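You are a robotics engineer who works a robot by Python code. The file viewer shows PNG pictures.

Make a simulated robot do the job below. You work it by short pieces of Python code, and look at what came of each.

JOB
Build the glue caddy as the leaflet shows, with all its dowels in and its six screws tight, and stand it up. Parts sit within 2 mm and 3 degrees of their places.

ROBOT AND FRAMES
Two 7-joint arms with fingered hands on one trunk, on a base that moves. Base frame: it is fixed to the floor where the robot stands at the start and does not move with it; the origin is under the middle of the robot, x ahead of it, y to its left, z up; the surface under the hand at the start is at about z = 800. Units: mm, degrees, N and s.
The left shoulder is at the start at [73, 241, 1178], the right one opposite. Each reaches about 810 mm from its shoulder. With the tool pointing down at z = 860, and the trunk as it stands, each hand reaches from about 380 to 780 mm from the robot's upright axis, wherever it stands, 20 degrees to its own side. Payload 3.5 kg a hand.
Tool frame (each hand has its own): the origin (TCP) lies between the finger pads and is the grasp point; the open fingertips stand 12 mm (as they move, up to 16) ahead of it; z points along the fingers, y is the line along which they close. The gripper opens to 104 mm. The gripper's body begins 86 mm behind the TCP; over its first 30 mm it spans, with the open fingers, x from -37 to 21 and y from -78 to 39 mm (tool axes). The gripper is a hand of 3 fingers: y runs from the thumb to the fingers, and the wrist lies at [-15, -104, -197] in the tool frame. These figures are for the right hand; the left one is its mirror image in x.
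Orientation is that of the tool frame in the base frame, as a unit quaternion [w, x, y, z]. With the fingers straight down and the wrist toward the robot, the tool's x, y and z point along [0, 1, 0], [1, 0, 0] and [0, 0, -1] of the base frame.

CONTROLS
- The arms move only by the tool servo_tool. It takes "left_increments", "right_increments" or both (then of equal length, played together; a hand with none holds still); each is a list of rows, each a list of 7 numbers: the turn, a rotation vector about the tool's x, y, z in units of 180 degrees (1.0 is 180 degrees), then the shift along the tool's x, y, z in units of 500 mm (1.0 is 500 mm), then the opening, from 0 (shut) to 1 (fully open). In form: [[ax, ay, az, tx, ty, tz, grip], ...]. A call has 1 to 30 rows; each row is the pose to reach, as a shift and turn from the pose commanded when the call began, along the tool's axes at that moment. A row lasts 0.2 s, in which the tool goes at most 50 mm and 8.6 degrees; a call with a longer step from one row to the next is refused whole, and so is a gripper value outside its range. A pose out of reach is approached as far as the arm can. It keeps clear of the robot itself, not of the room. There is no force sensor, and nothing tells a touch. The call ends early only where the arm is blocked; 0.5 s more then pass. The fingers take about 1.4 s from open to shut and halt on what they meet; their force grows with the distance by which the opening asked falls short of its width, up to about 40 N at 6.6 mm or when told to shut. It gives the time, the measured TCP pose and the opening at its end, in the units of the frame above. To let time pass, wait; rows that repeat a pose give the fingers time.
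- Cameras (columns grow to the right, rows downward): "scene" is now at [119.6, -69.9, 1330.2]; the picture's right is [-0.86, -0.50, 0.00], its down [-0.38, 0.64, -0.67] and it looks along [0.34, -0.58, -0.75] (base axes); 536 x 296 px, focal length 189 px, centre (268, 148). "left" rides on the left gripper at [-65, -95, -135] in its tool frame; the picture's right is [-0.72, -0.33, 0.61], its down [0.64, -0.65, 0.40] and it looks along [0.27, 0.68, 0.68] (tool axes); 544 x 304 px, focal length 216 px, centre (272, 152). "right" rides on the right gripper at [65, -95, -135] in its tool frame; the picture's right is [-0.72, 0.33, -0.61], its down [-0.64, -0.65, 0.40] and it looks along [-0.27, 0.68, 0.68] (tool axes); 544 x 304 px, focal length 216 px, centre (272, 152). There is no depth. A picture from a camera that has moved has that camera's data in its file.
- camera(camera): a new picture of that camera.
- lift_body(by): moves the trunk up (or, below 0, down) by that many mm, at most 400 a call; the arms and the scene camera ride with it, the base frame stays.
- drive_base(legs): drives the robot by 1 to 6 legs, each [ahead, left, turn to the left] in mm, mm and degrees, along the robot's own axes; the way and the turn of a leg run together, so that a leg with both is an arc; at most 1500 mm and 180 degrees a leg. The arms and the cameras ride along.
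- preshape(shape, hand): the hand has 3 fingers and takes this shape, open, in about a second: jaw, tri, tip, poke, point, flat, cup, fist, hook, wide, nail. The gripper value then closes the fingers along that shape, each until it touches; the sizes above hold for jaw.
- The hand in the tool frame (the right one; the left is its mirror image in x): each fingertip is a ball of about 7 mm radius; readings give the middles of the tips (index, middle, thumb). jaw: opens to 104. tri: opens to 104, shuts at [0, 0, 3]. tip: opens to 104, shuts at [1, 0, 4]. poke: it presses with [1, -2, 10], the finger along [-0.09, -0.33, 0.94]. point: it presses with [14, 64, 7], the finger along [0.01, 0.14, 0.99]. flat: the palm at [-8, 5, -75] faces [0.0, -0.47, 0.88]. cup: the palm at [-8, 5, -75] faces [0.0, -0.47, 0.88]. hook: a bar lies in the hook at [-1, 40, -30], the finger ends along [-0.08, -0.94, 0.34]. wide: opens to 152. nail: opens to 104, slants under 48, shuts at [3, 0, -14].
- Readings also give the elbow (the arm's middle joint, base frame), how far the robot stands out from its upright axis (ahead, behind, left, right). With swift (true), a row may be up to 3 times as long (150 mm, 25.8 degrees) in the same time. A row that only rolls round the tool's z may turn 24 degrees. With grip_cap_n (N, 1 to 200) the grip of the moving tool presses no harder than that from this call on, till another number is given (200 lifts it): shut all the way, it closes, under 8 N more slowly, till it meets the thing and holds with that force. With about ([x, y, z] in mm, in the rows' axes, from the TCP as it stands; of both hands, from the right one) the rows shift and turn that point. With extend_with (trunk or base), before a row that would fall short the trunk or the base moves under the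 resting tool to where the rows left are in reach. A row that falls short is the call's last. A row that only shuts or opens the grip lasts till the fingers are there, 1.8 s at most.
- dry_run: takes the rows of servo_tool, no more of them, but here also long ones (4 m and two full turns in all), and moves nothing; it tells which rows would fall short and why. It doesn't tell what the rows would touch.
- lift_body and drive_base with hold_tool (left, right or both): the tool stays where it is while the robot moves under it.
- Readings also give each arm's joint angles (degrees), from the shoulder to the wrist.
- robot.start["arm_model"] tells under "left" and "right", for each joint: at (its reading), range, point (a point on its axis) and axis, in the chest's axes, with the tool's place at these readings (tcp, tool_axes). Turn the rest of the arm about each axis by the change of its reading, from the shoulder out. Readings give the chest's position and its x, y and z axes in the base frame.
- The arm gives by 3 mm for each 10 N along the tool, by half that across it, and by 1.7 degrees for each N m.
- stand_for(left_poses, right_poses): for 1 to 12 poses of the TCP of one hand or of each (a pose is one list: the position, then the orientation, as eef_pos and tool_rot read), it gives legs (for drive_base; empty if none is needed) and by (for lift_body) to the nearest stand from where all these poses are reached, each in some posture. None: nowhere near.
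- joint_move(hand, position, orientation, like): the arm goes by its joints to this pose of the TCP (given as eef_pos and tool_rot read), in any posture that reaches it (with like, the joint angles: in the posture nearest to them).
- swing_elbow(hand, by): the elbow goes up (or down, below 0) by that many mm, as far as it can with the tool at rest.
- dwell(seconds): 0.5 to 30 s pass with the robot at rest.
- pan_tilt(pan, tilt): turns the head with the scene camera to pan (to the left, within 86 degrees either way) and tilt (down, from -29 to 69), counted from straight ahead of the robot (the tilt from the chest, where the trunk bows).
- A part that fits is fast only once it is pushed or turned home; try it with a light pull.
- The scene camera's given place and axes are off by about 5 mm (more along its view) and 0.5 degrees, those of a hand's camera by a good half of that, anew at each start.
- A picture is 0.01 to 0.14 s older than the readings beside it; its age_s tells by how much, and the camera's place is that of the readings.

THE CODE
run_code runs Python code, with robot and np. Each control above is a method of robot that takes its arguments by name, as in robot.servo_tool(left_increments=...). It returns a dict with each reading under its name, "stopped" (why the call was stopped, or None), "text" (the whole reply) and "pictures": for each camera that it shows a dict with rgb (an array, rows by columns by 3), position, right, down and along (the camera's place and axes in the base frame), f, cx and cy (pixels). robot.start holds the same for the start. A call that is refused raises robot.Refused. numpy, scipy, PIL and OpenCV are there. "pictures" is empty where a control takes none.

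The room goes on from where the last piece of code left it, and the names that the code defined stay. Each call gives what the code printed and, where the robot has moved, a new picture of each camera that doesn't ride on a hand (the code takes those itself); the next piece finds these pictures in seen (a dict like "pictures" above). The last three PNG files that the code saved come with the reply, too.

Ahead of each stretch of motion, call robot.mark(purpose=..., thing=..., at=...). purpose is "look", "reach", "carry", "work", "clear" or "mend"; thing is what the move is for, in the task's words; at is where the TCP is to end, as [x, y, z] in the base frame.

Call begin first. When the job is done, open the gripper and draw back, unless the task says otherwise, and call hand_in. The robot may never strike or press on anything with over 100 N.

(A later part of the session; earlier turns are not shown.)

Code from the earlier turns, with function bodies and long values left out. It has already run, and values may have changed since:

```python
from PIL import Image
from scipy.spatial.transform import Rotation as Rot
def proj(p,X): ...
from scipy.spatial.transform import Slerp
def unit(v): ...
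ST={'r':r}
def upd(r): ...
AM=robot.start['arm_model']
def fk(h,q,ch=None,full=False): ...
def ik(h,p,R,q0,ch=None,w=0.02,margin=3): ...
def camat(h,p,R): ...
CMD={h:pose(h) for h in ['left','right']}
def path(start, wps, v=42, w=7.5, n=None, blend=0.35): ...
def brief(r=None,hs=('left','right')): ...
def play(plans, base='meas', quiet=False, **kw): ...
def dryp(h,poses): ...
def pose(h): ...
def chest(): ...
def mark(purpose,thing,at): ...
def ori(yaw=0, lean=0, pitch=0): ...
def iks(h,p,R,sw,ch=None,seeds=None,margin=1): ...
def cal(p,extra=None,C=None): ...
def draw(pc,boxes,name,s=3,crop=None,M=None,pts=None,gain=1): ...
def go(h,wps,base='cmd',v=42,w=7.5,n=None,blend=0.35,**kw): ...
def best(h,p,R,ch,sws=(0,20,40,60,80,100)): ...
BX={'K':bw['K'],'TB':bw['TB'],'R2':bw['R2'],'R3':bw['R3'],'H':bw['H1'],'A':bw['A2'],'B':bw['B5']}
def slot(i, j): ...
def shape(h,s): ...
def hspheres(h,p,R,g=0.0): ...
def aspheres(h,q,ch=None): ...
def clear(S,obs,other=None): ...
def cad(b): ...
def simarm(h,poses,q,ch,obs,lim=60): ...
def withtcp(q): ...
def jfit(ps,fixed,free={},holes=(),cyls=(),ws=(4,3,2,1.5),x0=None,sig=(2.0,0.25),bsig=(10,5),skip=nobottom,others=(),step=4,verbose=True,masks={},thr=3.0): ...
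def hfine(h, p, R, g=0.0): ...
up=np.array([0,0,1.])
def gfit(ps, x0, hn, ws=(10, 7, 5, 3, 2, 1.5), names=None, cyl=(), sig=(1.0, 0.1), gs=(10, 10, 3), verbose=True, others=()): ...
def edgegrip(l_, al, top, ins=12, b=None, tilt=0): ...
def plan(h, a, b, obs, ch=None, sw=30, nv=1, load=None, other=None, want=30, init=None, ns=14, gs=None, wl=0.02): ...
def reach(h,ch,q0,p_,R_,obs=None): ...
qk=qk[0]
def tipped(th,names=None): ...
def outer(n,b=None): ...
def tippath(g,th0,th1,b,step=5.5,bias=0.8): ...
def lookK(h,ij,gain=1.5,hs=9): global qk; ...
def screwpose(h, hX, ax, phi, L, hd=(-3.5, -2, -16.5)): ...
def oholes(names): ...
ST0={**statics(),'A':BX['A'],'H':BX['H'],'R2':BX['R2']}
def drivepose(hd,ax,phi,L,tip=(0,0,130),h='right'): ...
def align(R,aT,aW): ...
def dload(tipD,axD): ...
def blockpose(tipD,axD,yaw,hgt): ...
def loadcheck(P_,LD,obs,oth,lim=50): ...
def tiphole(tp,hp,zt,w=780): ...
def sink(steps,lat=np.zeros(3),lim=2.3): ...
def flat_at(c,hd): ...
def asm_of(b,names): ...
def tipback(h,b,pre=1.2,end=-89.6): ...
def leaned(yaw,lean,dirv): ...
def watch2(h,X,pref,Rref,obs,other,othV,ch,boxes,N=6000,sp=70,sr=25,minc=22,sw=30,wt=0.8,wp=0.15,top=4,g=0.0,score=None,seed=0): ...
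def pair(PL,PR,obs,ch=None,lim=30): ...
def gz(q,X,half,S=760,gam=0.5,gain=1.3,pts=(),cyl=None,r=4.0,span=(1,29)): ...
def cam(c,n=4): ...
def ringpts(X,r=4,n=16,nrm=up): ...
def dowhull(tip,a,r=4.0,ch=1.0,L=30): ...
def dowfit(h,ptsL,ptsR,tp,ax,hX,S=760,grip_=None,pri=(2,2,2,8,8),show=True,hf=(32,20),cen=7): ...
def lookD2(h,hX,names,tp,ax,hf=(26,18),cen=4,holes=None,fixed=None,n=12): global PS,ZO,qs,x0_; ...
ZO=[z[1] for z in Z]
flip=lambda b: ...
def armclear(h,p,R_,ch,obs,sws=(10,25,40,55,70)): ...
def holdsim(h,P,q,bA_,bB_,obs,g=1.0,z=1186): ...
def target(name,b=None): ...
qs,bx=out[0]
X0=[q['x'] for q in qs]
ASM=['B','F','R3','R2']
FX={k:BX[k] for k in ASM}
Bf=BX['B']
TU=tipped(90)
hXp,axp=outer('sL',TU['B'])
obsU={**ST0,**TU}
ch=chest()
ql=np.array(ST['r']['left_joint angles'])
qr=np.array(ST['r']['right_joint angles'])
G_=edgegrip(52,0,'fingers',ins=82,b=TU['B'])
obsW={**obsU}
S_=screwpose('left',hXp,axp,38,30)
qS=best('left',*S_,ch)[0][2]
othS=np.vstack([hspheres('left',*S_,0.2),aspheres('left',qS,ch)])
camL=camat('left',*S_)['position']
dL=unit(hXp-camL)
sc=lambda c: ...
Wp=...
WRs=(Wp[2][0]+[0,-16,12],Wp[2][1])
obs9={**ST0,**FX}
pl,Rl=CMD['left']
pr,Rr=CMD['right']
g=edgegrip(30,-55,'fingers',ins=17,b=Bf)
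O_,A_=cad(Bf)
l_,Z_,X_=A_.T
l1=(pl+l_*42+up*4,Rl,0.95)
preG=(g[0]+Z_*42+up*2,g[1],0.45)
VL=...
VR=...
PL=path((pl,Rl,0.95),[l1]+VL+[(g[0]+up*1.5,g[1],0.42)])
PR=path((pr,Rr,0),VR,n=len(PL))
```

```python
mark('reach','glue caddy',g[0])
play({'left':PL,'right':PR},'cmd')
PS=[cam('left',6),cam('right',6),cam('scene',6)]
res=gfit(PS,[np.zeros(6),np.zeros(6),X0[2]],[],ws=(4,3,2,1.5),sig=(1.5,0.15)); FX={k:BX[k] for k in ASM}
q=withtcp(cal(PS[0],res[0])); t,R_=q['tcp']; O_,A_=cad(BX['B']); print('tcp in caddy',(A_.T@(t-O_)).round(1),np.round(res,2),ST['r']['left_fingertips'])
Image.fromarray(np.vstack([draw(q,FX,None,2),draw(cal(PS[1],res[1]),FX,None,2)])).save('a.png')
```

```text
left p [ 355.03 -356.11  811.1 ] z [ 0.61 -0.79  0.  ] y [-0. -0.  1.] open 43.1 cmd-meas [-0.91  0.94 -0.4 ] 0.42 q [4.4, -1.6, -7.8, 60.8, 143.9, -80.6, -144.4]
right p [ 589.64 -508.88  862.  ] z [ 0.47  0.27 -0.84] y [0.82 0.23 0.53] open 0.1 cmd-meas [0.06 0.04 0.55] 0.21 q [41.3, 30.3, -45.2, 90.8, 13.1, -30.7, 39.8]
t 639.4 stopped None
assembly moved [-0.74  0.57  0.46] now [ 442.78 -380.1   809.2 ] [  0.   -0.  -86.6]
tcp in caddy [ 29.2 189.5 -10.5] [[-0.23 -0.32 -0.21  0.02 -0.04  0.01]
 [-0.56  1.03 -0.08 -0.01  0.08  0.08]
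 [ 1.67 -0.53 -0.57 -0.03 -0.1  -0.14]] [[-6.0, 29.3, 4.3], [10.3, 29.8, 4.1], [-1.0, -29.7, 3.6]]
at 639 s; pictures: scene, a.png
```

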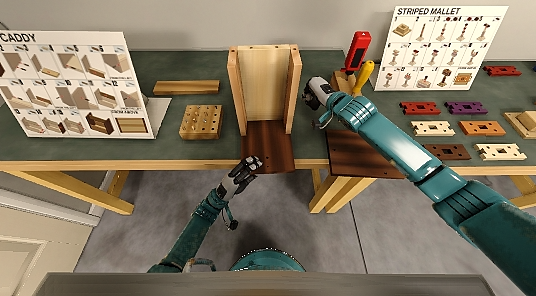

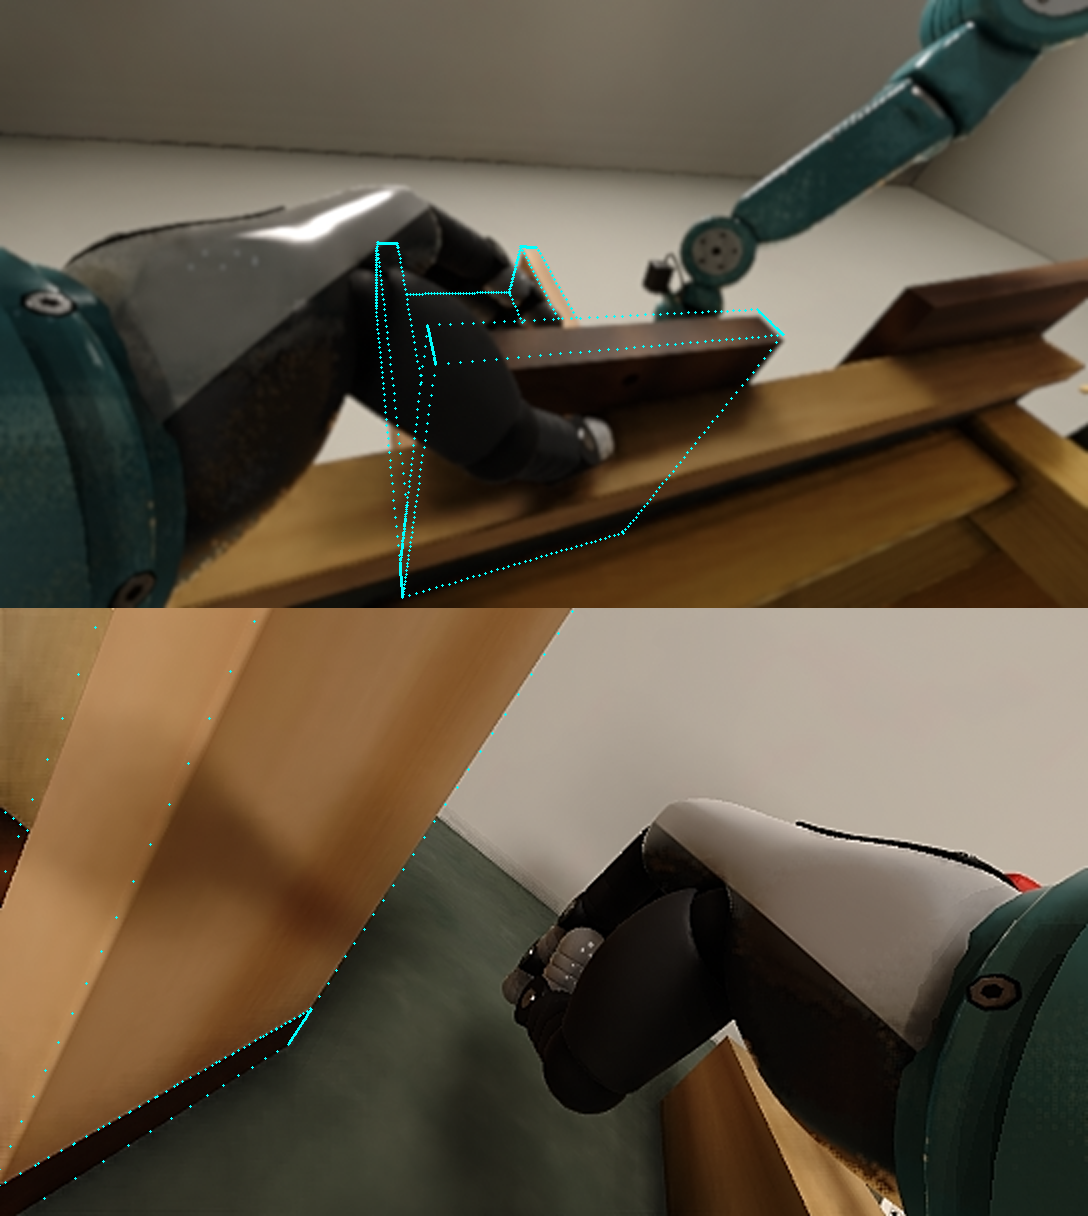

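```python
print(AM['left']['range'])
Bf=BX['B']; gc=(CMD['left'][0]-up*0.5,CMD['left'][1]); P2=tippath(gc,0,90,Bf); ql=np.array(ST['r']['left_joint angles']); ch=chest(); q_=ql.copy()
for x in P2:
    q_,e=ik('left',x[0],x[1],q_,ch,margin=1); print(q_.round(0),round(e,1))
dryp('left',P2)
```

```text
[[-66.0, 170.0], [-23.0, 147.0], [-147.0, 147.0], [2.0, 144.0], [-164.0, 164.0], [-115.0, 115.0], [-172.0, 172.0]]
[   1.   -1.   -8.   68.  144.  -75. -141.] 0.0
[  -3.   -0.   -9.   79.  143.  -66. -134.] 0.0
[  -6.    1.  -10.   88.  142.  -56. -127.] 0.0
[  -7.    3.  -12.   96.  141.  -46. -120.] 0.0
[  -8.    7.  -15.  102.  139.  -36. -112.] 0.0
[  -6.   11.  -19.  108.  139.  -25. -104.] 0.0
[ -2.  18. -24. 113. 140. -13. -97.] 0.0
[  4.  25. -30. 117. 145.  -1. -92.] 0.0
[ 11.  32. -37. 119. 152.   9. -89.] 0.0
[ 20.  36. -42. 121. 161.  17. -88.] 0.0
[ 32.  42. -52. 121. 163.  24. -76.] 0.0
[ 50.  47. -68. 120. 163.  29. -59.] 0.0
[ 73.  49. -90. 117. 163.  32. -40.] 0.0
[  93.   46. -109.  114.  163.   31.  -22.] 0.0
[ 105.   41. -122.  109.  163.   27.   -7.] 0.0
[ 112.   36. -128.  104.  163.   20.    4.] 0.0
[ 114.   34. -131.   99.  163.   14.   10.] 0.0
[ 115.   33. -131.   96.  163.   12.   12.] 0.0
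every row is in reach
left fingertips at the last pose, as now bent (base frame): [[416.0, -538.0, 994.0], [419.0, -528.0, 980.0], [362.0, -516.0, 989.0]]
at 639 s; pictures: scene
```

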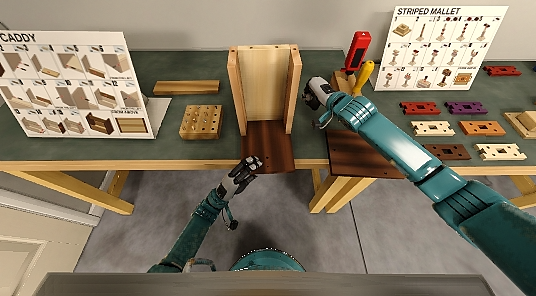

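```python
play({'left':[(gc[0],gc[1],0.0)]},'cmd',grip_cap_n=30,quiet=True); print(ST['r']['left_fingertips'])
mark('carry','glue caddy',P2[-1][0])
play({'left':P2},'cmd'); print(ST['r']['left_fingertips'])
BX.update(tipped(90))
PS=[cam('left',6),cam('right',6),cam('scene',6)]
res=gfit(PS,[np.zeros(6),res[1],res[2]],[],ws=(12,9,6,4,3,2,1.5),sig=(1.5,0.15)); FX={k:BX[k] for k in ASM}
q=withtcp(cal(PS[0],res[0])); t,R_=q['tcp']; O_,A_=cad(BX['B']); print('tcp in caddy',(A_.T@(t-O_)).round(1),np.round(res,2),outer('sL'))
Image.fromarray(np.vstack([draw(q,FX,None,2),draw(cal(PS[1],res[1]),FX,None,2)])).save('a.png')
```

```text
[[-5.1, 12.3, 4.0], [11.2, 13.4, 4.0], [-0.1, -13.9, 3.1]]
left p [ 553.32 -343.53  990.3 ] z [ 0.05 -0.82 -0.57] y [ 1.    0.06 -0.  ] open 10.4 cmd-meas [2.5  0.21 1.95] 0.08 q [114.7, 32.8, -131.4, 97.4, 164.3, 12.1, 10.9]
t 645.5 stopped None
[[-4.5, 10.9, 3.9], [10.2, 11.8, 3.6], [-0.1, -13.9, 3.1]]
assembly moved [-3.02  1.8  -0.7 ] now [ 553.56 -371.62  905.2 ] [-70.5  67.3 -67.3]
tcp in caddy [ 29.5 191.5  -7.4] [[-0.66 -1.02  0.02  0.01 -0.03 -0.01]
 [ 0.41  0.37 -1.09  0.08  0.19  0.07]
 [ 1.87 -0.25 -0.48 -0.01 -0.11 -0.14]] (array([ 541.27, -301.11,  858.2 ]), array([ 1.  ,  0.05, -0.  ]))
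at 645 s; pictures: scene, a.png
```

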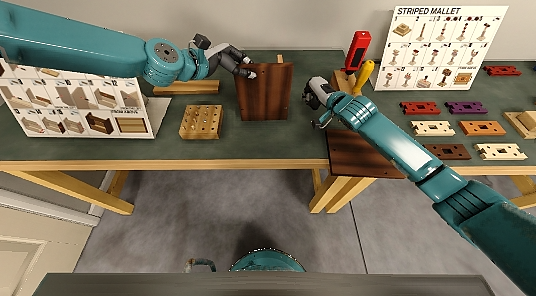

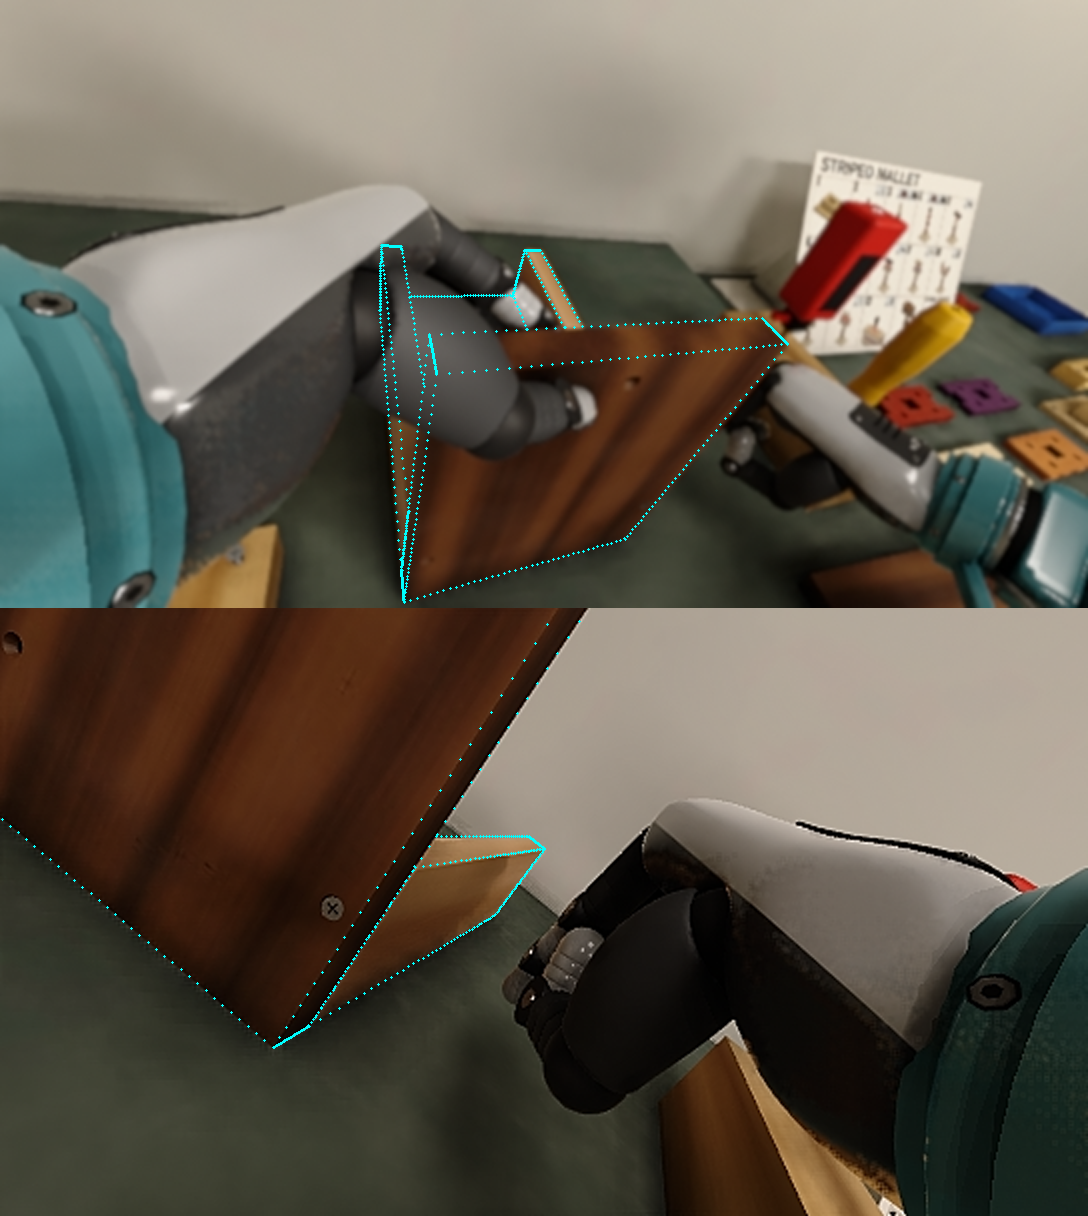

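```python
for ij,yaw in (((3,0),0),((3,0),-10),((3,1),-44)):
    Rn=ori(yaw); print(ij,yaw,best('left',slot(*ij)+up*50,Rn,chest())[:3])
```

```text
(3, 0) 0 [(48, 80, array([ 79.,  35., -79.,  89.,  43., -67.,  59.])), (43, 100, array([  95.,   35., -104.,   89.,   52.,  -56.,   70.])), (39, 60, array([ 64.,  30., -57.,  89.,  33., -76.,  47.]))]
(3, 0) -10 [(54, 80, array([ 78.,  37., -79.,  88.,  48., -61.,  47.])), (44, 60, array([ 63.,  32., -55.,  88.,  39., -71.,  35.])), (43, 100, array([  95.,   37., -104.,   88.,   56.,  -50.,   57.]))]
(3, 1) -44 [(64, 80, array([ 78.,  41., -75.,  76.,  83., -51., -14.])), (51, 60, array([ 65.,  36., -51.,  76.,  70., -64., -17.])), (45, 100, array([  94.,   41., -102.,   76.,   99.,  -38.,  -14.]))]
at 645 s; pictures: none, as the robot has not moved
```

```python
FX={k:BX[k] for k in ASM}; obsU={**ST0,**FX}; hX,ax_=outer('sL'); HA=np.array([ax_,np.cross(up,ax_),up]).T
pl,Rl=CMD['left']; Rn=ori(-5); pn=slot(3,0)-Rn@np.array([-2.8,-2,-7.0]); print(pn)
W=[(pl-Rl[:,2]*25+up*22,Rl,0.45),(np.array([560,-235,985.]),ori(-5,-20,0),0.45),(pn+up*75,Rn,0.45)]
PL=path((pl,Rl,0.45),W); q_=np.array(ST['r']['left_joint angles']); ch=chest()
for x in PL:
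    q_,e=ik('left',x[0],x[1],q_,ch,margin=1); print(q_.round(0),round(e,1),round(min(clear(hfine('left',*x),obsU).values())),round(min(clear(aspheres('left',q_,ch),obsU).values())))
S_=screwpose('left',hX,ax_,38,48)
PL2=path((pn+up*48,Rn,0),[(np.array([500,-250,915.]),Slerp([0,1],Rot.from_matrix([Rn,S_[1]]))(0.5).as_matrix(),0),(*S_,0)]); simarm('left',PL2,q_,ch,obsU)
```

```text
[ 572.24 -206.37  828.2 ]
[ 119.   34. -133.   98.  163.   10.   14.] 0.0 10 181
[ 125.   34. -138.   99.  163.    6.   15.] 0.0 14 190
[ 129.   31. -144.   98.  163.    3.   14.] 0.0 8 190
[ 125.   36. -134.   96.   82.  -12.   84.] 0.2 10 186
[ 125.   36. -135.   95.   88.  -16.   74.] 0.0 25 186
[ 126.   35. -136.   94.   90.  -21.   68.] 0.0 37 185
[ 126.   32. -138.   93.   86.  -23.   68.] 0.0 49 183
[ 125.   29. -140.   92.   78.  -26.   74.] 0.0 61 180
[ 122.   25. -141.   90.   70.  -29.   79.] 0.0 57 162
[ 120.   24. -142.   89.   67.  -31.   80.] 0.0 44 151
 n 20 err 0.0 jm 1 [ 100.   15. -146.  108.  -20.  -64.   17.] sw 134 elbow [ 320.  -80. 1163.] {'table': (43, 19), 'Kp': (33, 0), 'B': (31, 4), 'R2': (54, 19)}
at 645 s; pictures: none, as the robot has not moved
```

```python
pre=(pn+up*85,Rn); qn=iks('left',*pre,50,ch)[0]; print(qn.round(0))
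r1=(pl-Rl[:,2]*30+up*30,Rl); q_=np.array(ST['r']['left_joint angles'])
for x in path((pl,Rl,0),[(*r1,0)],n=4): q_,e=ik('left',x[0],x[1],q_,ch,margin=1)
print(q_.round(0),e)
for f in np.linspace(0,1,11):
    q=q_+(qn-q_)*f; p_,Rj,pts=fk('left',q,ch,True); c=clear(np.vstack([hfine('left',p_,Rj,0.45),aspheres('left',q,ch)]),obsU); k=min(c,key=c.get); print(p_.round(0),Rj[:,2].round(2),pts[3].round(0),k,round(c[k]))
```

```text
[ 61.  27. -45.  90.  33. -81.  35.]
[ 124.   36. -136.  100.  163.    7.   16.] 0.0004914522389965493
[ 554. -319. 1039.] [ 0.05 -0.82 -0.57] [ 265.   16. 1275.] B 23
[ 515. -367. 1032.] [-0.14 -0.79 -0.59] [ 276.   10. 1252.] B 6
[ 481. -398. 1022.] [-0.27 -0.72 -0.64] [ 285.    4. 1228.] B 19
[ 459. -413. 1011.] [-0.33 -0.63 -0.71] [ 291.   -1. 1203.] B 30
[ 451. -417.  999.] [-0.34 -0.53 -0.78] [ 295.   -6. 1178.] B 35
[ 458. -411.  986.] [-0.29 -0.45 -0.85] [ 295.  -10. 1152.] B 29
[ 478. -396.  973.] [-0.21 -0.37 -0.9 ] [ 293.  -14. 1127.] B 10
[ 505. -369.  961.] [-0.12 -0.29 -0.95] [ 288.  -17. 1101.] B -17
[ 535. -329.  948.] [-0.04 -0.2  -0.98] [ 280.  -19. 1075.] B -13
[ 560. -274.  932.] [ 0.   -0.1  -0.99] [ 269.  -21. 1051.] B 7
[ 572. -206.  913.] [-0. -0. -1.] [ 256.  -22. 1027.] Kp 54
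at 645 s; pictures: none, as the robot has not moved
```

```python
W=[(pl-Rl[:,2]*28+up*28,Rl,0.45),(np.array([560,-235,1000.]),ori(-5,-22,0),0.45),(pn+up*80,Rn,0.45)]
PL=path((pl,Rl,0.45),W); print([round(min(clear(hfine('left',*x),obsU).values())) for x in PL]); dryp('left',PL)
mark('clear','glue caddy',W[0][0]); play({'left':[(pl,Rl,0.45)]},'cmd',quiet=True,grip_cap_n=200)
mark('reach','screw',pn); r=play({'left':PL},'cmd')
print(fk('left',np.array(ST['r']['left_joint angles']),chest(),True)[2][3].round(0))
```

```text
[10, 20, 13, 12, 27, 39, 51, 62, 63, 49]
every row is in reach
left fingertips at the last pose, as now bent (base frame): [[466.0, -414.0, 906.0], [474.0, -401.0, 906.0], [446.0, -398.0, 907.0]]
left p [ 574.43 -207.51  908.9 ] z [ 0. -0. -1.] y [ 1.   -0.09  0.  ] open 46.4 cmd-meas [-2.19  1.14 -0.7 ] 0.26 q [117.2, 27.3, -134.9, 88.8, 66.2, -36.1, 75.9]
t 651.0 stopped None
[ 294.  -23. 1251.]
at 651 s; pictures: scene
```

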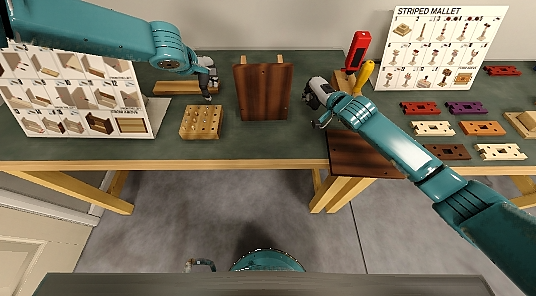

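```python
r=upd(robot.swing_elbow(hand='left',by=-230)); CMD['left']=pose('left'); brief(r,('left',)); print(fk('left',np.array(ST['r']['left_joint angles']),chest(),True)[2][3].round(0))
shape('left','nail')
go('left',[(pn+up*55,Rn,0.3),(pn+up*36,Rn,0.18)],n=6)
t,R_=lookK('left',(3,0))
```

```text
left p [ 573.15 -207.8   907.9 ] z [ 0. -0. -1.] y [ 1.   -0.09  0.  ] open 46.4 cmd-meas [0. 0. 0.] 0.0 q [58.6, 26.0, -42.6, 88.7, 30.8, -80.1, 33.0]
t 653.3 stopped None
[ 253.  -29. 1021.]
nail 92.9 [[0.4, 58.4, 2.3], [9.2, -3.6, -43.0], [-0.6, -58.5, 2.0]]
left p [ 571.65 -204.85  865.3 ] z [ 0.    0.01 -1.  ] y [ 1.   -0.09  0.  ] open 25.1 cmd-meas [ 0.59 -1.53 -1.1 ] 0.37 q [54.9, 25.8, -44.0, 86.1, 28.1, -74.6, 33.1]
t 656.0 stopped None
left [-0.4  -1.39  2.56 -0.07 -0.14 -0.14] [(50, 0.12), (2, 0.11), 0]
slot in tool [-2.43 -4.91 29.74] cmd-true [-2.79  0.82 -0.76] [[-3.2, 15.7, -14.7], [9.0, -4.5, -48.0], [-1.7, -20.9, -16.3]]
at 656 s; pictures: scene, a.png, b.png
```

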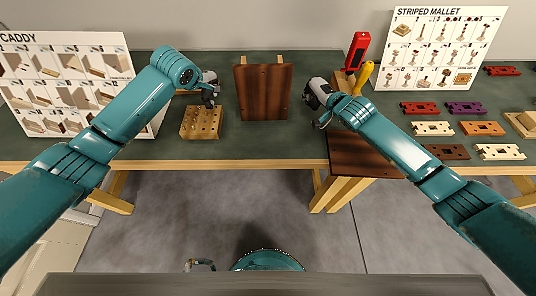

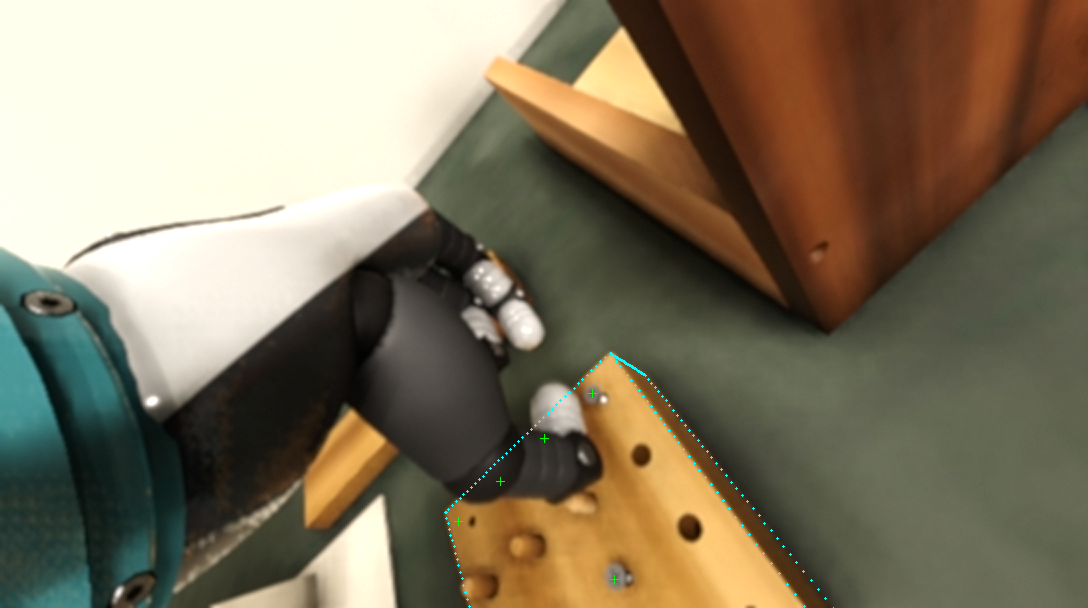

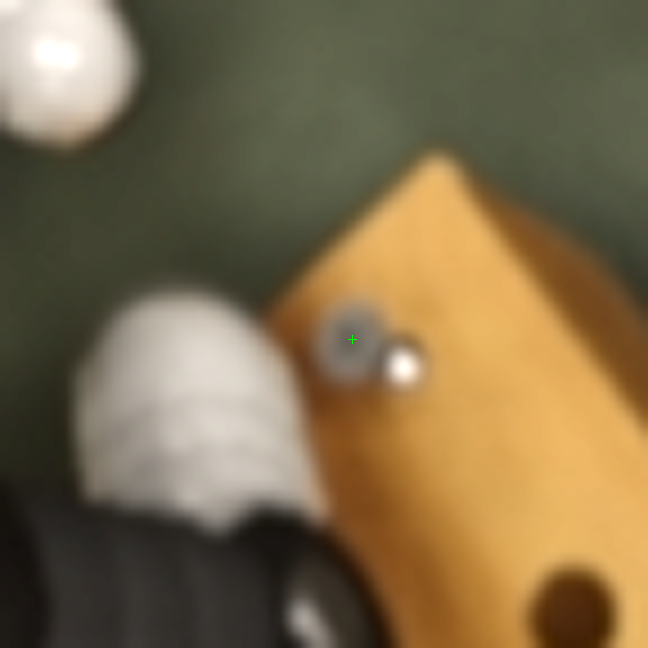

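```python
d=R_@(R_.T@(slot(3,0)-t)-[-2.8,-1.0,-7.0]); p,R=CMD['left']
go('left',[(p+d*[1,1,0.5],R,0.18),(p+d,R,0.18)],n=4)
t,R_=lookK('left',(3,0))
```

```text
left p [ 567.72 -203.61  828.4 ] z [ 0.01  0.01 -1.  ] y [ 1.   -0.09  0.  ] open 19.6 cmd-meas [ 0.75 -1.81 -0.94] 0.51 q [51.4, 25.5, -44.7, 83.9, 25.8, -69.6, 33.3]
t 657.5 stopped None
left [ 0.51 -1.65  0.54 -0.01 -0.07 -0.05] [(42, 0.11), 0, 0]
slot in tool [-3.3  -0.06 -6.05] cmd-true [-1.93  0.24 -1.71] [[-2.9, 17.9, -14.0], [9.0, -4.2, -46.5], [-2.7, -17.9, -14.8]]
at 658 s; pictures: scene, a.png, b.png
```

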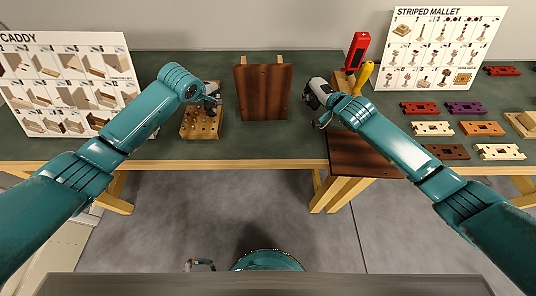

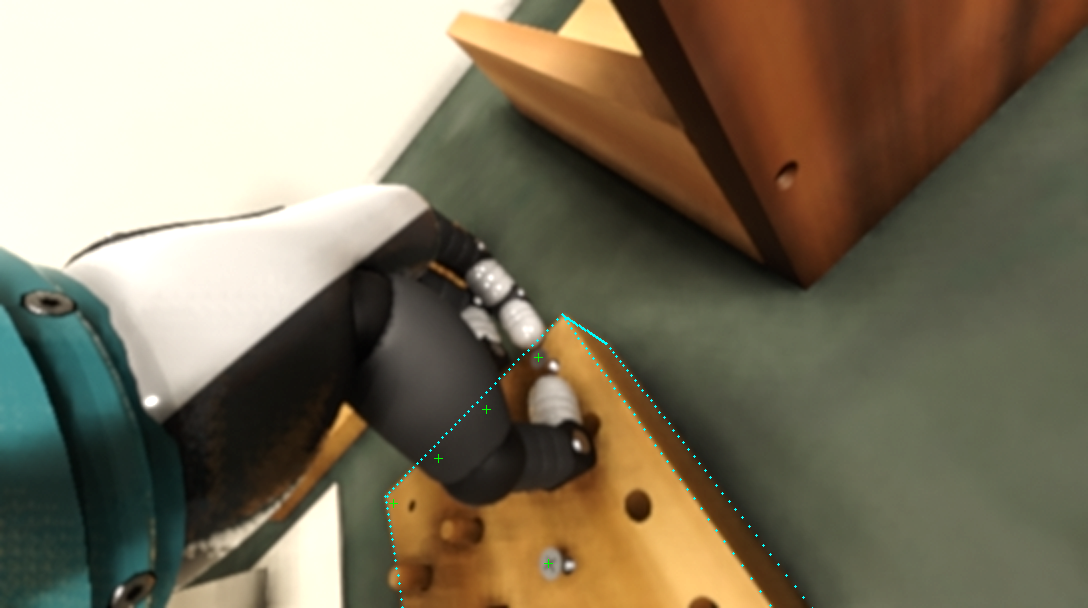

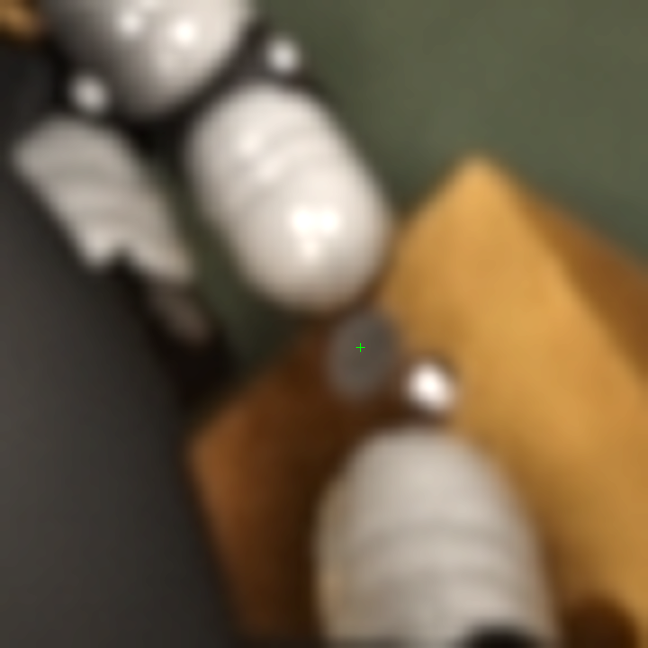

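```python
p,R=CMD['left']
play({'left':[(p,R,0.0)]},'cmd',grip_cap_n=5,quiet=True); print(ST['r']['left_fingertips'],ST['r']['left_opening'])
mark('carry','screw',screwpose('left',hX,ax_,38,22)[0])
play({'left':[(p+up*z,R,0.0) for z in (8,16,24,32,40,46)]},'cmd'); print(ST['r']['left_fingertips'])
q=withtcp(cal(cam('left',8),qk['x'])); t,R_=q['tcp']
z_,ZO1=gz(q,t+R_@[-3,-2,0],45,gam=0.9,gain=1.3,pts=[t+R_@[2,-2,-18],t+R_@[-7,-6,18],t+R_@[-3,-1,24]]); Image.fromarray(z_).save('a.png')
```

```text
[[-2.9, 10.9, -14.6], [9.0, -4.2, -46.5], [-2.2, -12.5, -15.1]] 10.1
left p [ 569.09 -203.82  873.4 ] z [ 0.    0.01 -1.  ] y [ 1.   -0.09  0.  ] open 0.0 cmd-meas [-0.63 -1.6   0.06] 0.52 q [54.7, 26.2, -43.0, 88.0, 28.3, -76.3, 33.0]
t 660.1 stopped None
[[-4.1, 5.1, -13.3], [8.9, -4.4, -48.1], [-1.7, -7.1, -15.4]]
at 660 s; pictures: scene, a.png
```

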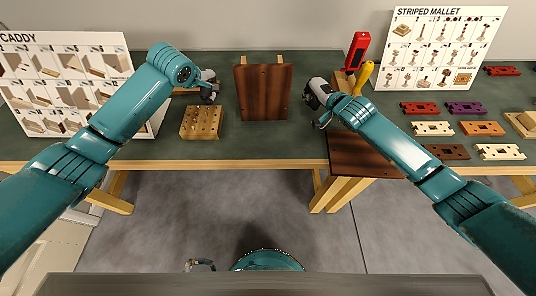

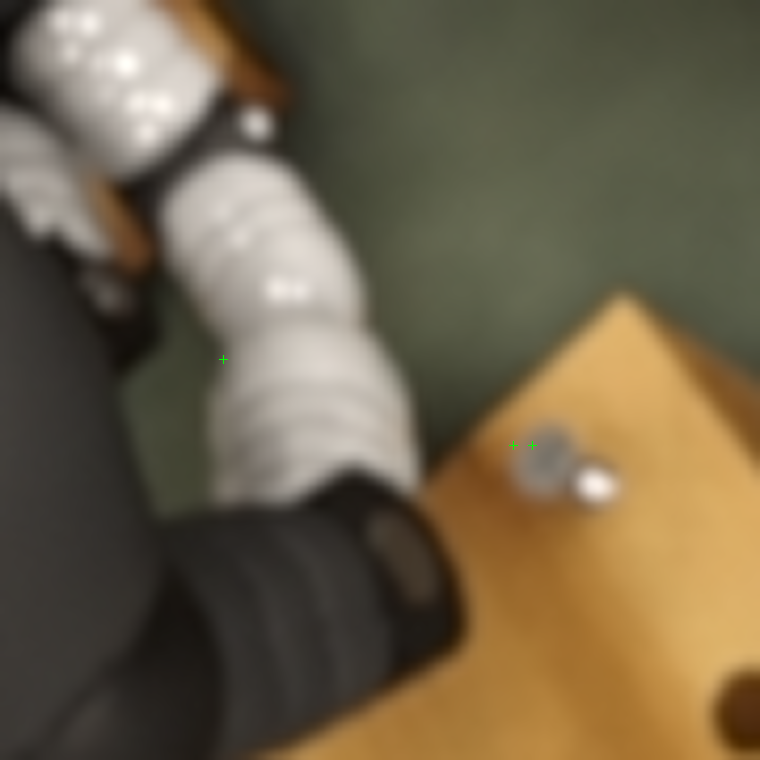

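```python
mark('mend','screw',p-up*2)
go('left',[(p+up*24,R,0.18),(p-up*2.2+R@[-0.3,0.6,0],R,0.18)],n=6)
t,R_=lookK('left',(3,0)); p,R=CMD['left']
play({'left':[(p,R,0.0)]},'cmd',grip_cap_n=5,quiet=True); print(ST['r']['t'],ST['r']['left_fingertips'],ST['r']['left_opening'])
t,R_=lookK('left',(3,0),gain=1.2)
```

```text
left p [ 570.43 -205.01  828.8 ] z [ 0.01  0.01 -1.  ] y [ 1.   -0.09  0.01] open 19.5 cmd-meas [-1.39 -0.76 -3.54] 0.61 q [51.1, 25.0, -44.1, 83.5, 25.4, -69.4, 32.8]
t 661.8 stopped None
left [-1.19 -1.76  0.63  0.01 -0.07 -0.03] [(39, 0.14), 0, 0]
slot in tool [-2.1  -0.93 -6.07] cmd-true [-2.12  1.19 -3.89] [[-2.6, 16.3, -14.7], [8.4, -3.3, -46.4], [-2.4, -17.0, -15.3]]
663.6 [[-2.9, 10.4, -14.1], [8.4, -3.3, -46.4], [-2.2, -12.0, -14.9]] 10.0
left [ 0.05 -2.33  0.65  0.01 -0.06 -0.04] [(38, 0.14), 0, 0]
slot in tool [-2.07 -1.71 -5.8 ] cmd-true [-2.91  1.29 -4.16] [[-2.9, 10.4, -14.1], [8.4, -3.3, -46.4], [-2.2, -12.0, -14.9]]
at 664 s; pictures: scene, a.png, b.png
```

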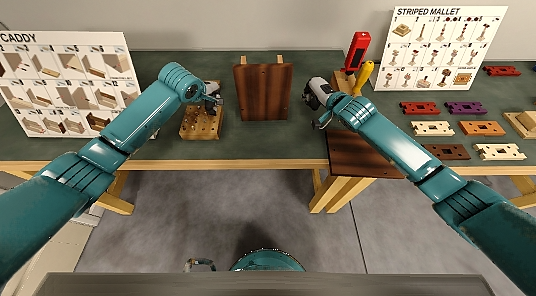

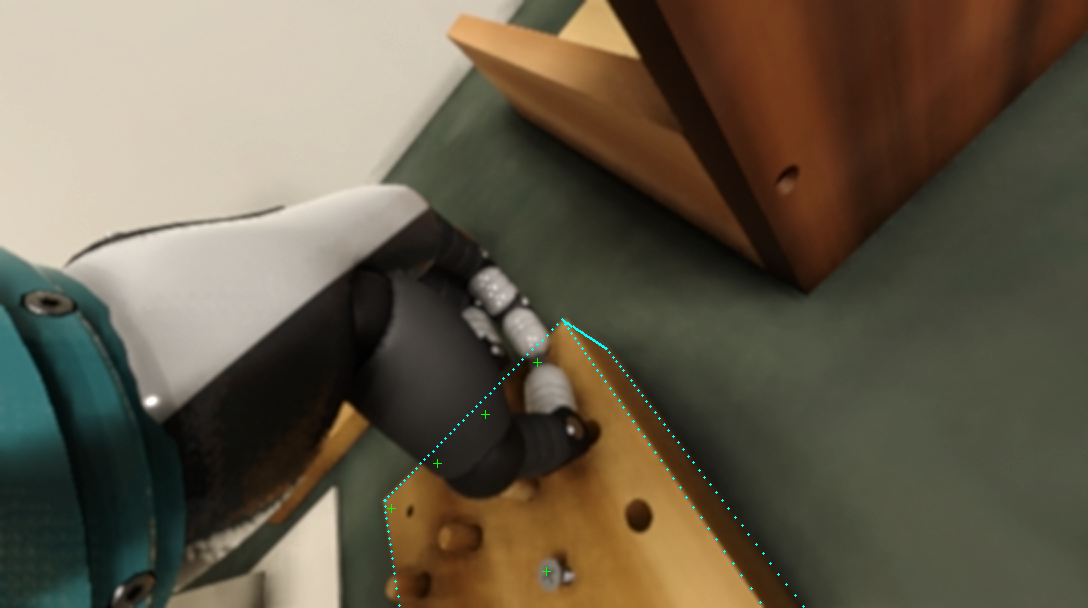

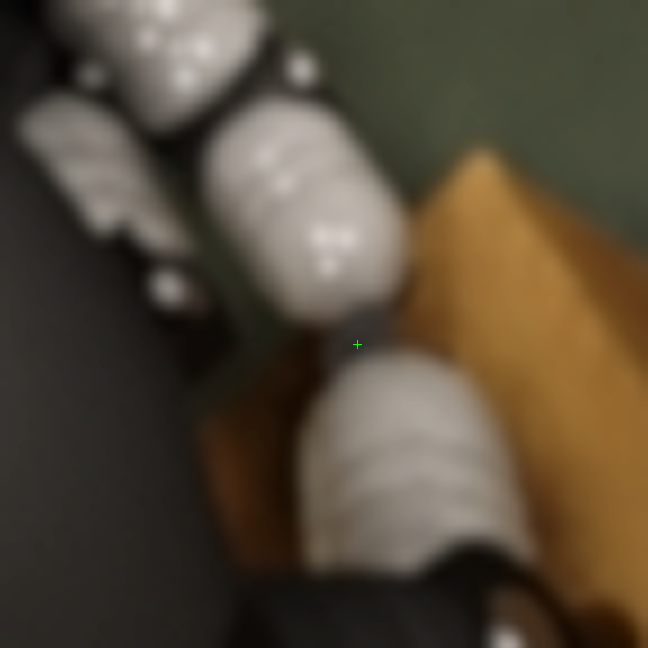

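```python
p,R=CMD['left']
play({'left':[(p+up*2.6,R,0.0)]*4},'cmd'); print(ST['r']['left_fingertips'])
t,R_=lookK('left',(3,0),gain=1.2)
```

```text
left p [ 568.23 -206.52  828.  ] z [ 0.    0.01 -1.  ] y [ 1.   -0.09  0.  ] open 3.6 cmd-meas [ 0.81  0.75 -0.14] 0.42 q [51.2, 24.9, -44.1, 83.7, 25.4, -69.9, 32.9]
t 664.9 stopped None
[[-3.5, 5.2, -15.5], [7.5, -3.9, -54.6], [-3.4, -11.7, -15.8]]
left [ 0.83 -2.43  0.19  0.01 -0.03 -0.04] [(34, 0.15), 0, 0]
slot in tool [-1.11 -0.3  -5.73] cmd-true [-1.39  2.12 -1.61] [[-3.5, 5.2, -15.5], [7.5, -3.9, -54.6], [-3.4, -11.7, -15.8]]
at 665 s; pictures: scene, a.png, b.png
```

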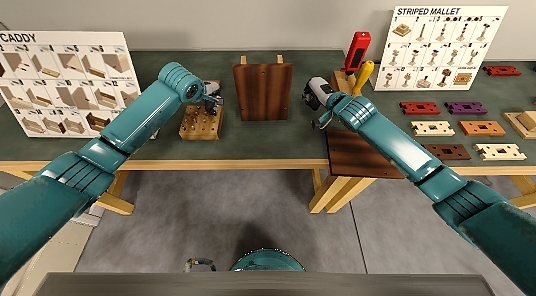

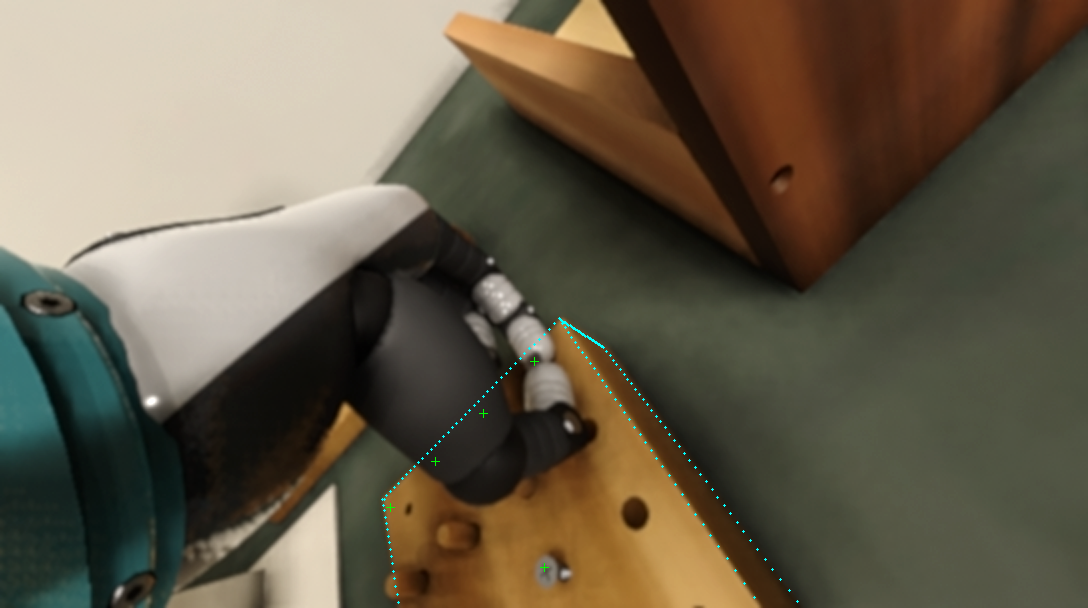

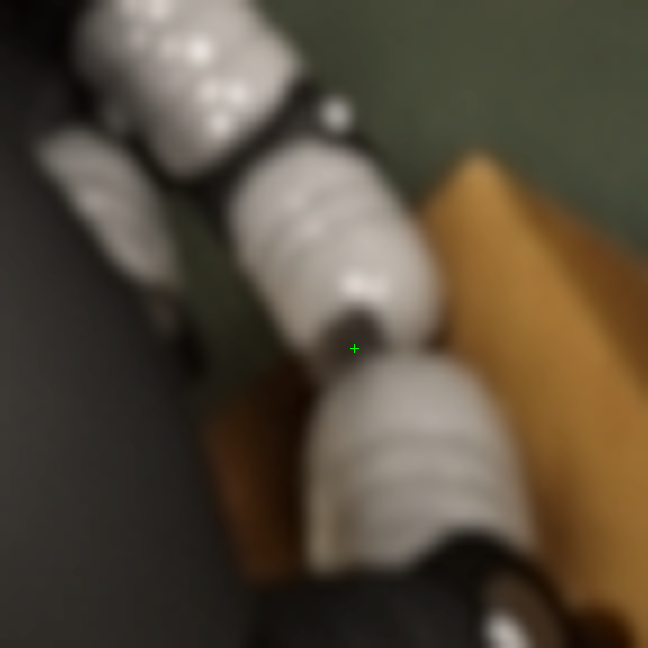

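```python
p,R=CMD['left']; mark('carry','screw',screwpose('left',hX,ax_,38,22)[0])
play({'left':[(p+up*z,R,0.0) for z in (4,11,19,27,35,43)]},'cmd'); print(ST['r']['left_fingertips'])
q=withtcp(cal(cam('left',8),qk['x'])); t,R_=q['tcp']
z_,ZO1=gz(q,t+R_@[-3,-2,0],45,gam=0.9,gain=1.3,pts=[t+R_@[2,-2,-18],t+R_@[-7,-6,18],t+R_@[-3,-1,24]]); Image.fromarray(z_).save('a.png')
```

```text
left p [ 570.48 -205.42  872.1 ] z [ 0.    0.01 -1.  ] y [ 1.   -0.09 -0.  ] open 1.1 cmd-meas [-1.44 -0.35 -1.24] 0.42 q [54.5, 25.5, -42.5, 87.4, 27.8, -76.3, 32.4]
t 667.1 stopped None
[[-3.7, 4.4, -13.7], [7.8, -3.4, -56.4], [-1.3, -11.0, -15.6]]
at 667 s; pictures: scene, a.png
```

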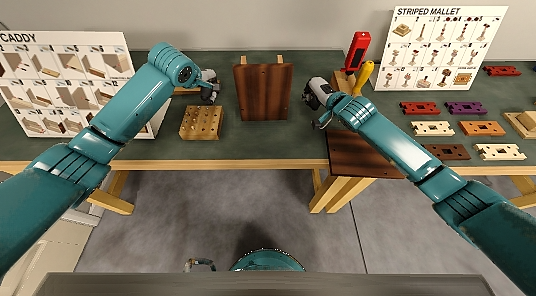

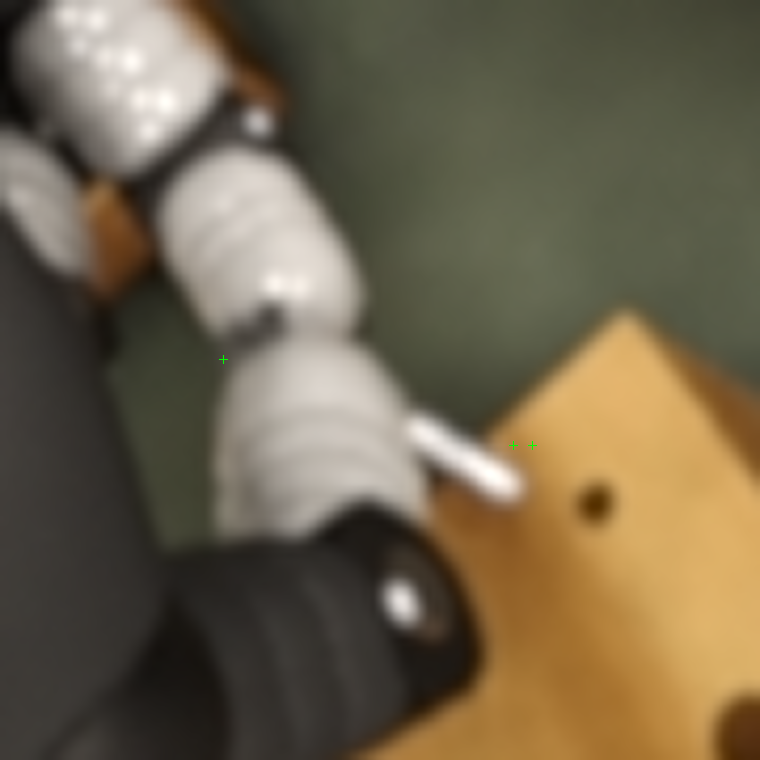

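```python
hdT=np.array([-1,-1,-17.]); tpT=np.array([-2.5,-7,21.]); aT=unit(tpT-hdT)
S0=screwpose('left',hX,ax_,38,0); R1=align(S0[1],aT,ax_); p1=hX-ax_*14-R1@tpT
pl,Rl=CMD['left']; pr,Rr=CMD['right']; ch=chest()
LDs=np.array([[*(hdT+aT*s),3] for s in (20,30,39)])
V=plan('left',(pl+up*6,Rl,0.1),(p1-ax_*22,R1,0.1),obsU,nv=1,load=LDs,want=25,init=[(np.array([505,-245,905.]),Slerp([0,1],Rot.from_matrix([Rl,R1]))(0.5).as_matrix(),0.1)])
PL=path((pl,Rl,0.1),V+[(p1,R1,0.1)]); qS=simarm('left',PL,np.array(ST['r']['left_joint angles']),ch,obsU); loadcheck(PL,LDs,obsU,None)
othS=np.vstack([hspheres('left',p1,R1,0.1),aspheres('left',qS,ch)])
sc=lambda c:0.25*np.linalg.norm(np.maximum(np.abs(proj(c,hX-ax_*20)-[272,152])-[200,95],0))*4
Wq=watch2('right',[hX,hX-ax_*14],pr,Rr,obsU,othS,othS[3:],ch,list(FX.values()),wt=1.0,score=sc,minc=18,N=3000,sp=30,sr=12,wp=0.4)
print(proj(camat('right',*Wq[0]),np.array([hX,hX-ax_*14,hX-ax_*54])))
PR=path((pr,Rr,0),[(*Wq[0],0)],n=6); pair(PL,PR,obsU); dryp('left',PL)
```

```text
via [([505.0, -221.0, 903.0], 5)] viol 0.1
 n 21 err 0.0 jm 25 [ 60.  41. -90. 108. -13. -34. -41.] sw 82 elbow [ 219.   32. 1030.] {'table': (48, 19), 'Kp': (27, 0), 'B': (37, 20), 'R2': (54, 20)}
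load {'table': (48, 0), 'Kp': (-1, 0), 'B': (11, 20), 'F': (49, 20), 'R2': (29, 20)}
273 tcp [ 547. -488.  861.] z [ 0.45  0.29 -0.85] y [0.83 0.23 0.51] cam [ 386. -487.  936.] dist 250 turn 1
274 tcp [ 548. -488.  866.] z [ 0.46  0.26 -0.85] y [0.82 0.25 0.52] cam [ 385. -486.  939.] dist 250 turn 1
274 tcp [ 548. -488.  868.] z [ 0.45  0.27 -0.85] y [0.82 0.26 0.51] cam [ 386. -488.  941.] dist 253 turn 2
274 tcp [ 543. -488.  861.] z [ 0.46  0.28 -0.85] y [0.83 0.21 0.52] cam [ 381. -484.  935.] dist 250 turn 1
[[97.93 61.03]
 [80.96 56.94]
 [13.98 40.78]]
apart [205, 198, 194, 192, 191, 196, 201, 198, 195, 186, 177, 169, 162, 156, 149, 144, 141, 141, 142, 145, 146] ikerr 0.0 jm 36 43 {('L', 'table'): (21, 19), ('L', 'Kp'): (13, 0), ('L', 'B'): (22, 5), ('R', 'B'): (18, 5), ('R', 'R3'): (23, 20)}
every row is in reach
left fingertips at the last pose, as now bent (base frame): [[343.0, -465.0, 852.0], [304.0, -447.0, 868.0], [346.0, -455.0, 863.0]]
at 667 s; pictures: scene
```

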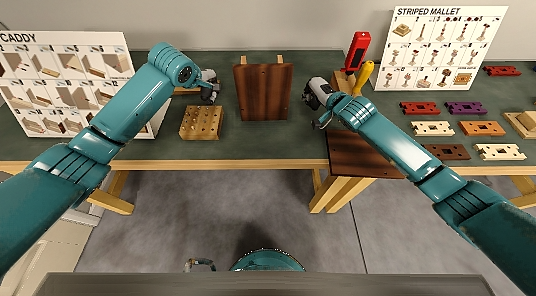

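```python
PL=path((pl,Rl,0),[(pl+up*12+[-6,0,0],Rl,0)]+[(v[0],v[1],0) for v in V]+[(p1,R1,0)]); PR=path((pr,Rr,0),[(*Wq[0],0)],n=8)
play({'left':PL,'right':PR},'cmd'); print(ST['r']['left_fingertips'])
def lookS2(h,hX,tpT,hdT,hn,x0=None,half=(40,34),gains=(1.3,1.5),gam=0.75,n=8):
    global qs,PS,ZO
    PS=[cam('left',n),cam('right',n)]; i=0 if h=='left' else 1
    qs,_=jfit(PS,FX,{},holes=oholes(hn) if hn and isinstance(hn[0],str) else hn,ws=(4,3,2,1.5),x0=x0 or [q['x'] for q in qs[:2]],sig=(2,0.15),verbose=True); t,R_=qs[i]['tcp']; a,b=t+R_@tpT,t+R_@hdT
    print('no slip: tip-hole',(HA.T@(a-hX)).round(2),'cmd-true',(HA.T@(CMD[h][0]-t)).round(2))
    Z=[gz(q,(a+b)/2*0.7+hX*0.3,hf,S=784,gam=gam,gain=g_,pts=[hX,a,b]) for q,hf,g_ in zip(qs,half,gains)]; ZO=[z[1] for z in Z]
    Image.fromarray(np.hstack([z[0] for z in Z])).save('a.png'); return t,R_
t,R_=lookS2('left',hX,tpT,hdT,['sL'],x0=[np.zeros(6),res[1]],half=(40,45))
```

```text
left p [ 505.78 -306.32  857.4 ] z [ 0.99 -0.1  -0.07] y [-0.12 -0.78 -0.61] open 1.1 cmd-meas [-0.2  -0.34 -0.13] 0.17 q [60.3, 40.7, -90.6, 108.0, -12.6, -34.7, -40.9]
right p [ 549.65 -488.03  860.2 ] z [ 0.45  0.28 -0.85] y [0.83 0.23 0.51] open 0.1 cmd-meas [-2.48  0.1   1.04] 0.2 q [35.0, 29.9, -43.2, 100.3, 8.2, -36.5, 42.1]
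t 671.7 stopped None
[[-3.7, 4.4, -13.7], [7.8, -3.4, -56.4], [-3.7, -11.1, -15.5]]
left [-2.09 -0.89  0.39 -0.05 -0.11  0.04] [(100, 0.16), 0, 0]
right [ 0.04  0.32  0.38 -0.06  0.14  0.09] [(152, 0.12), (2, 0.04), 0]
no slip: tip-hole [-14.87   0.96  -2.04] cmd-true [ 0.86 -0.9   2.02]
at 672 s; pictures: scene, a.png
```

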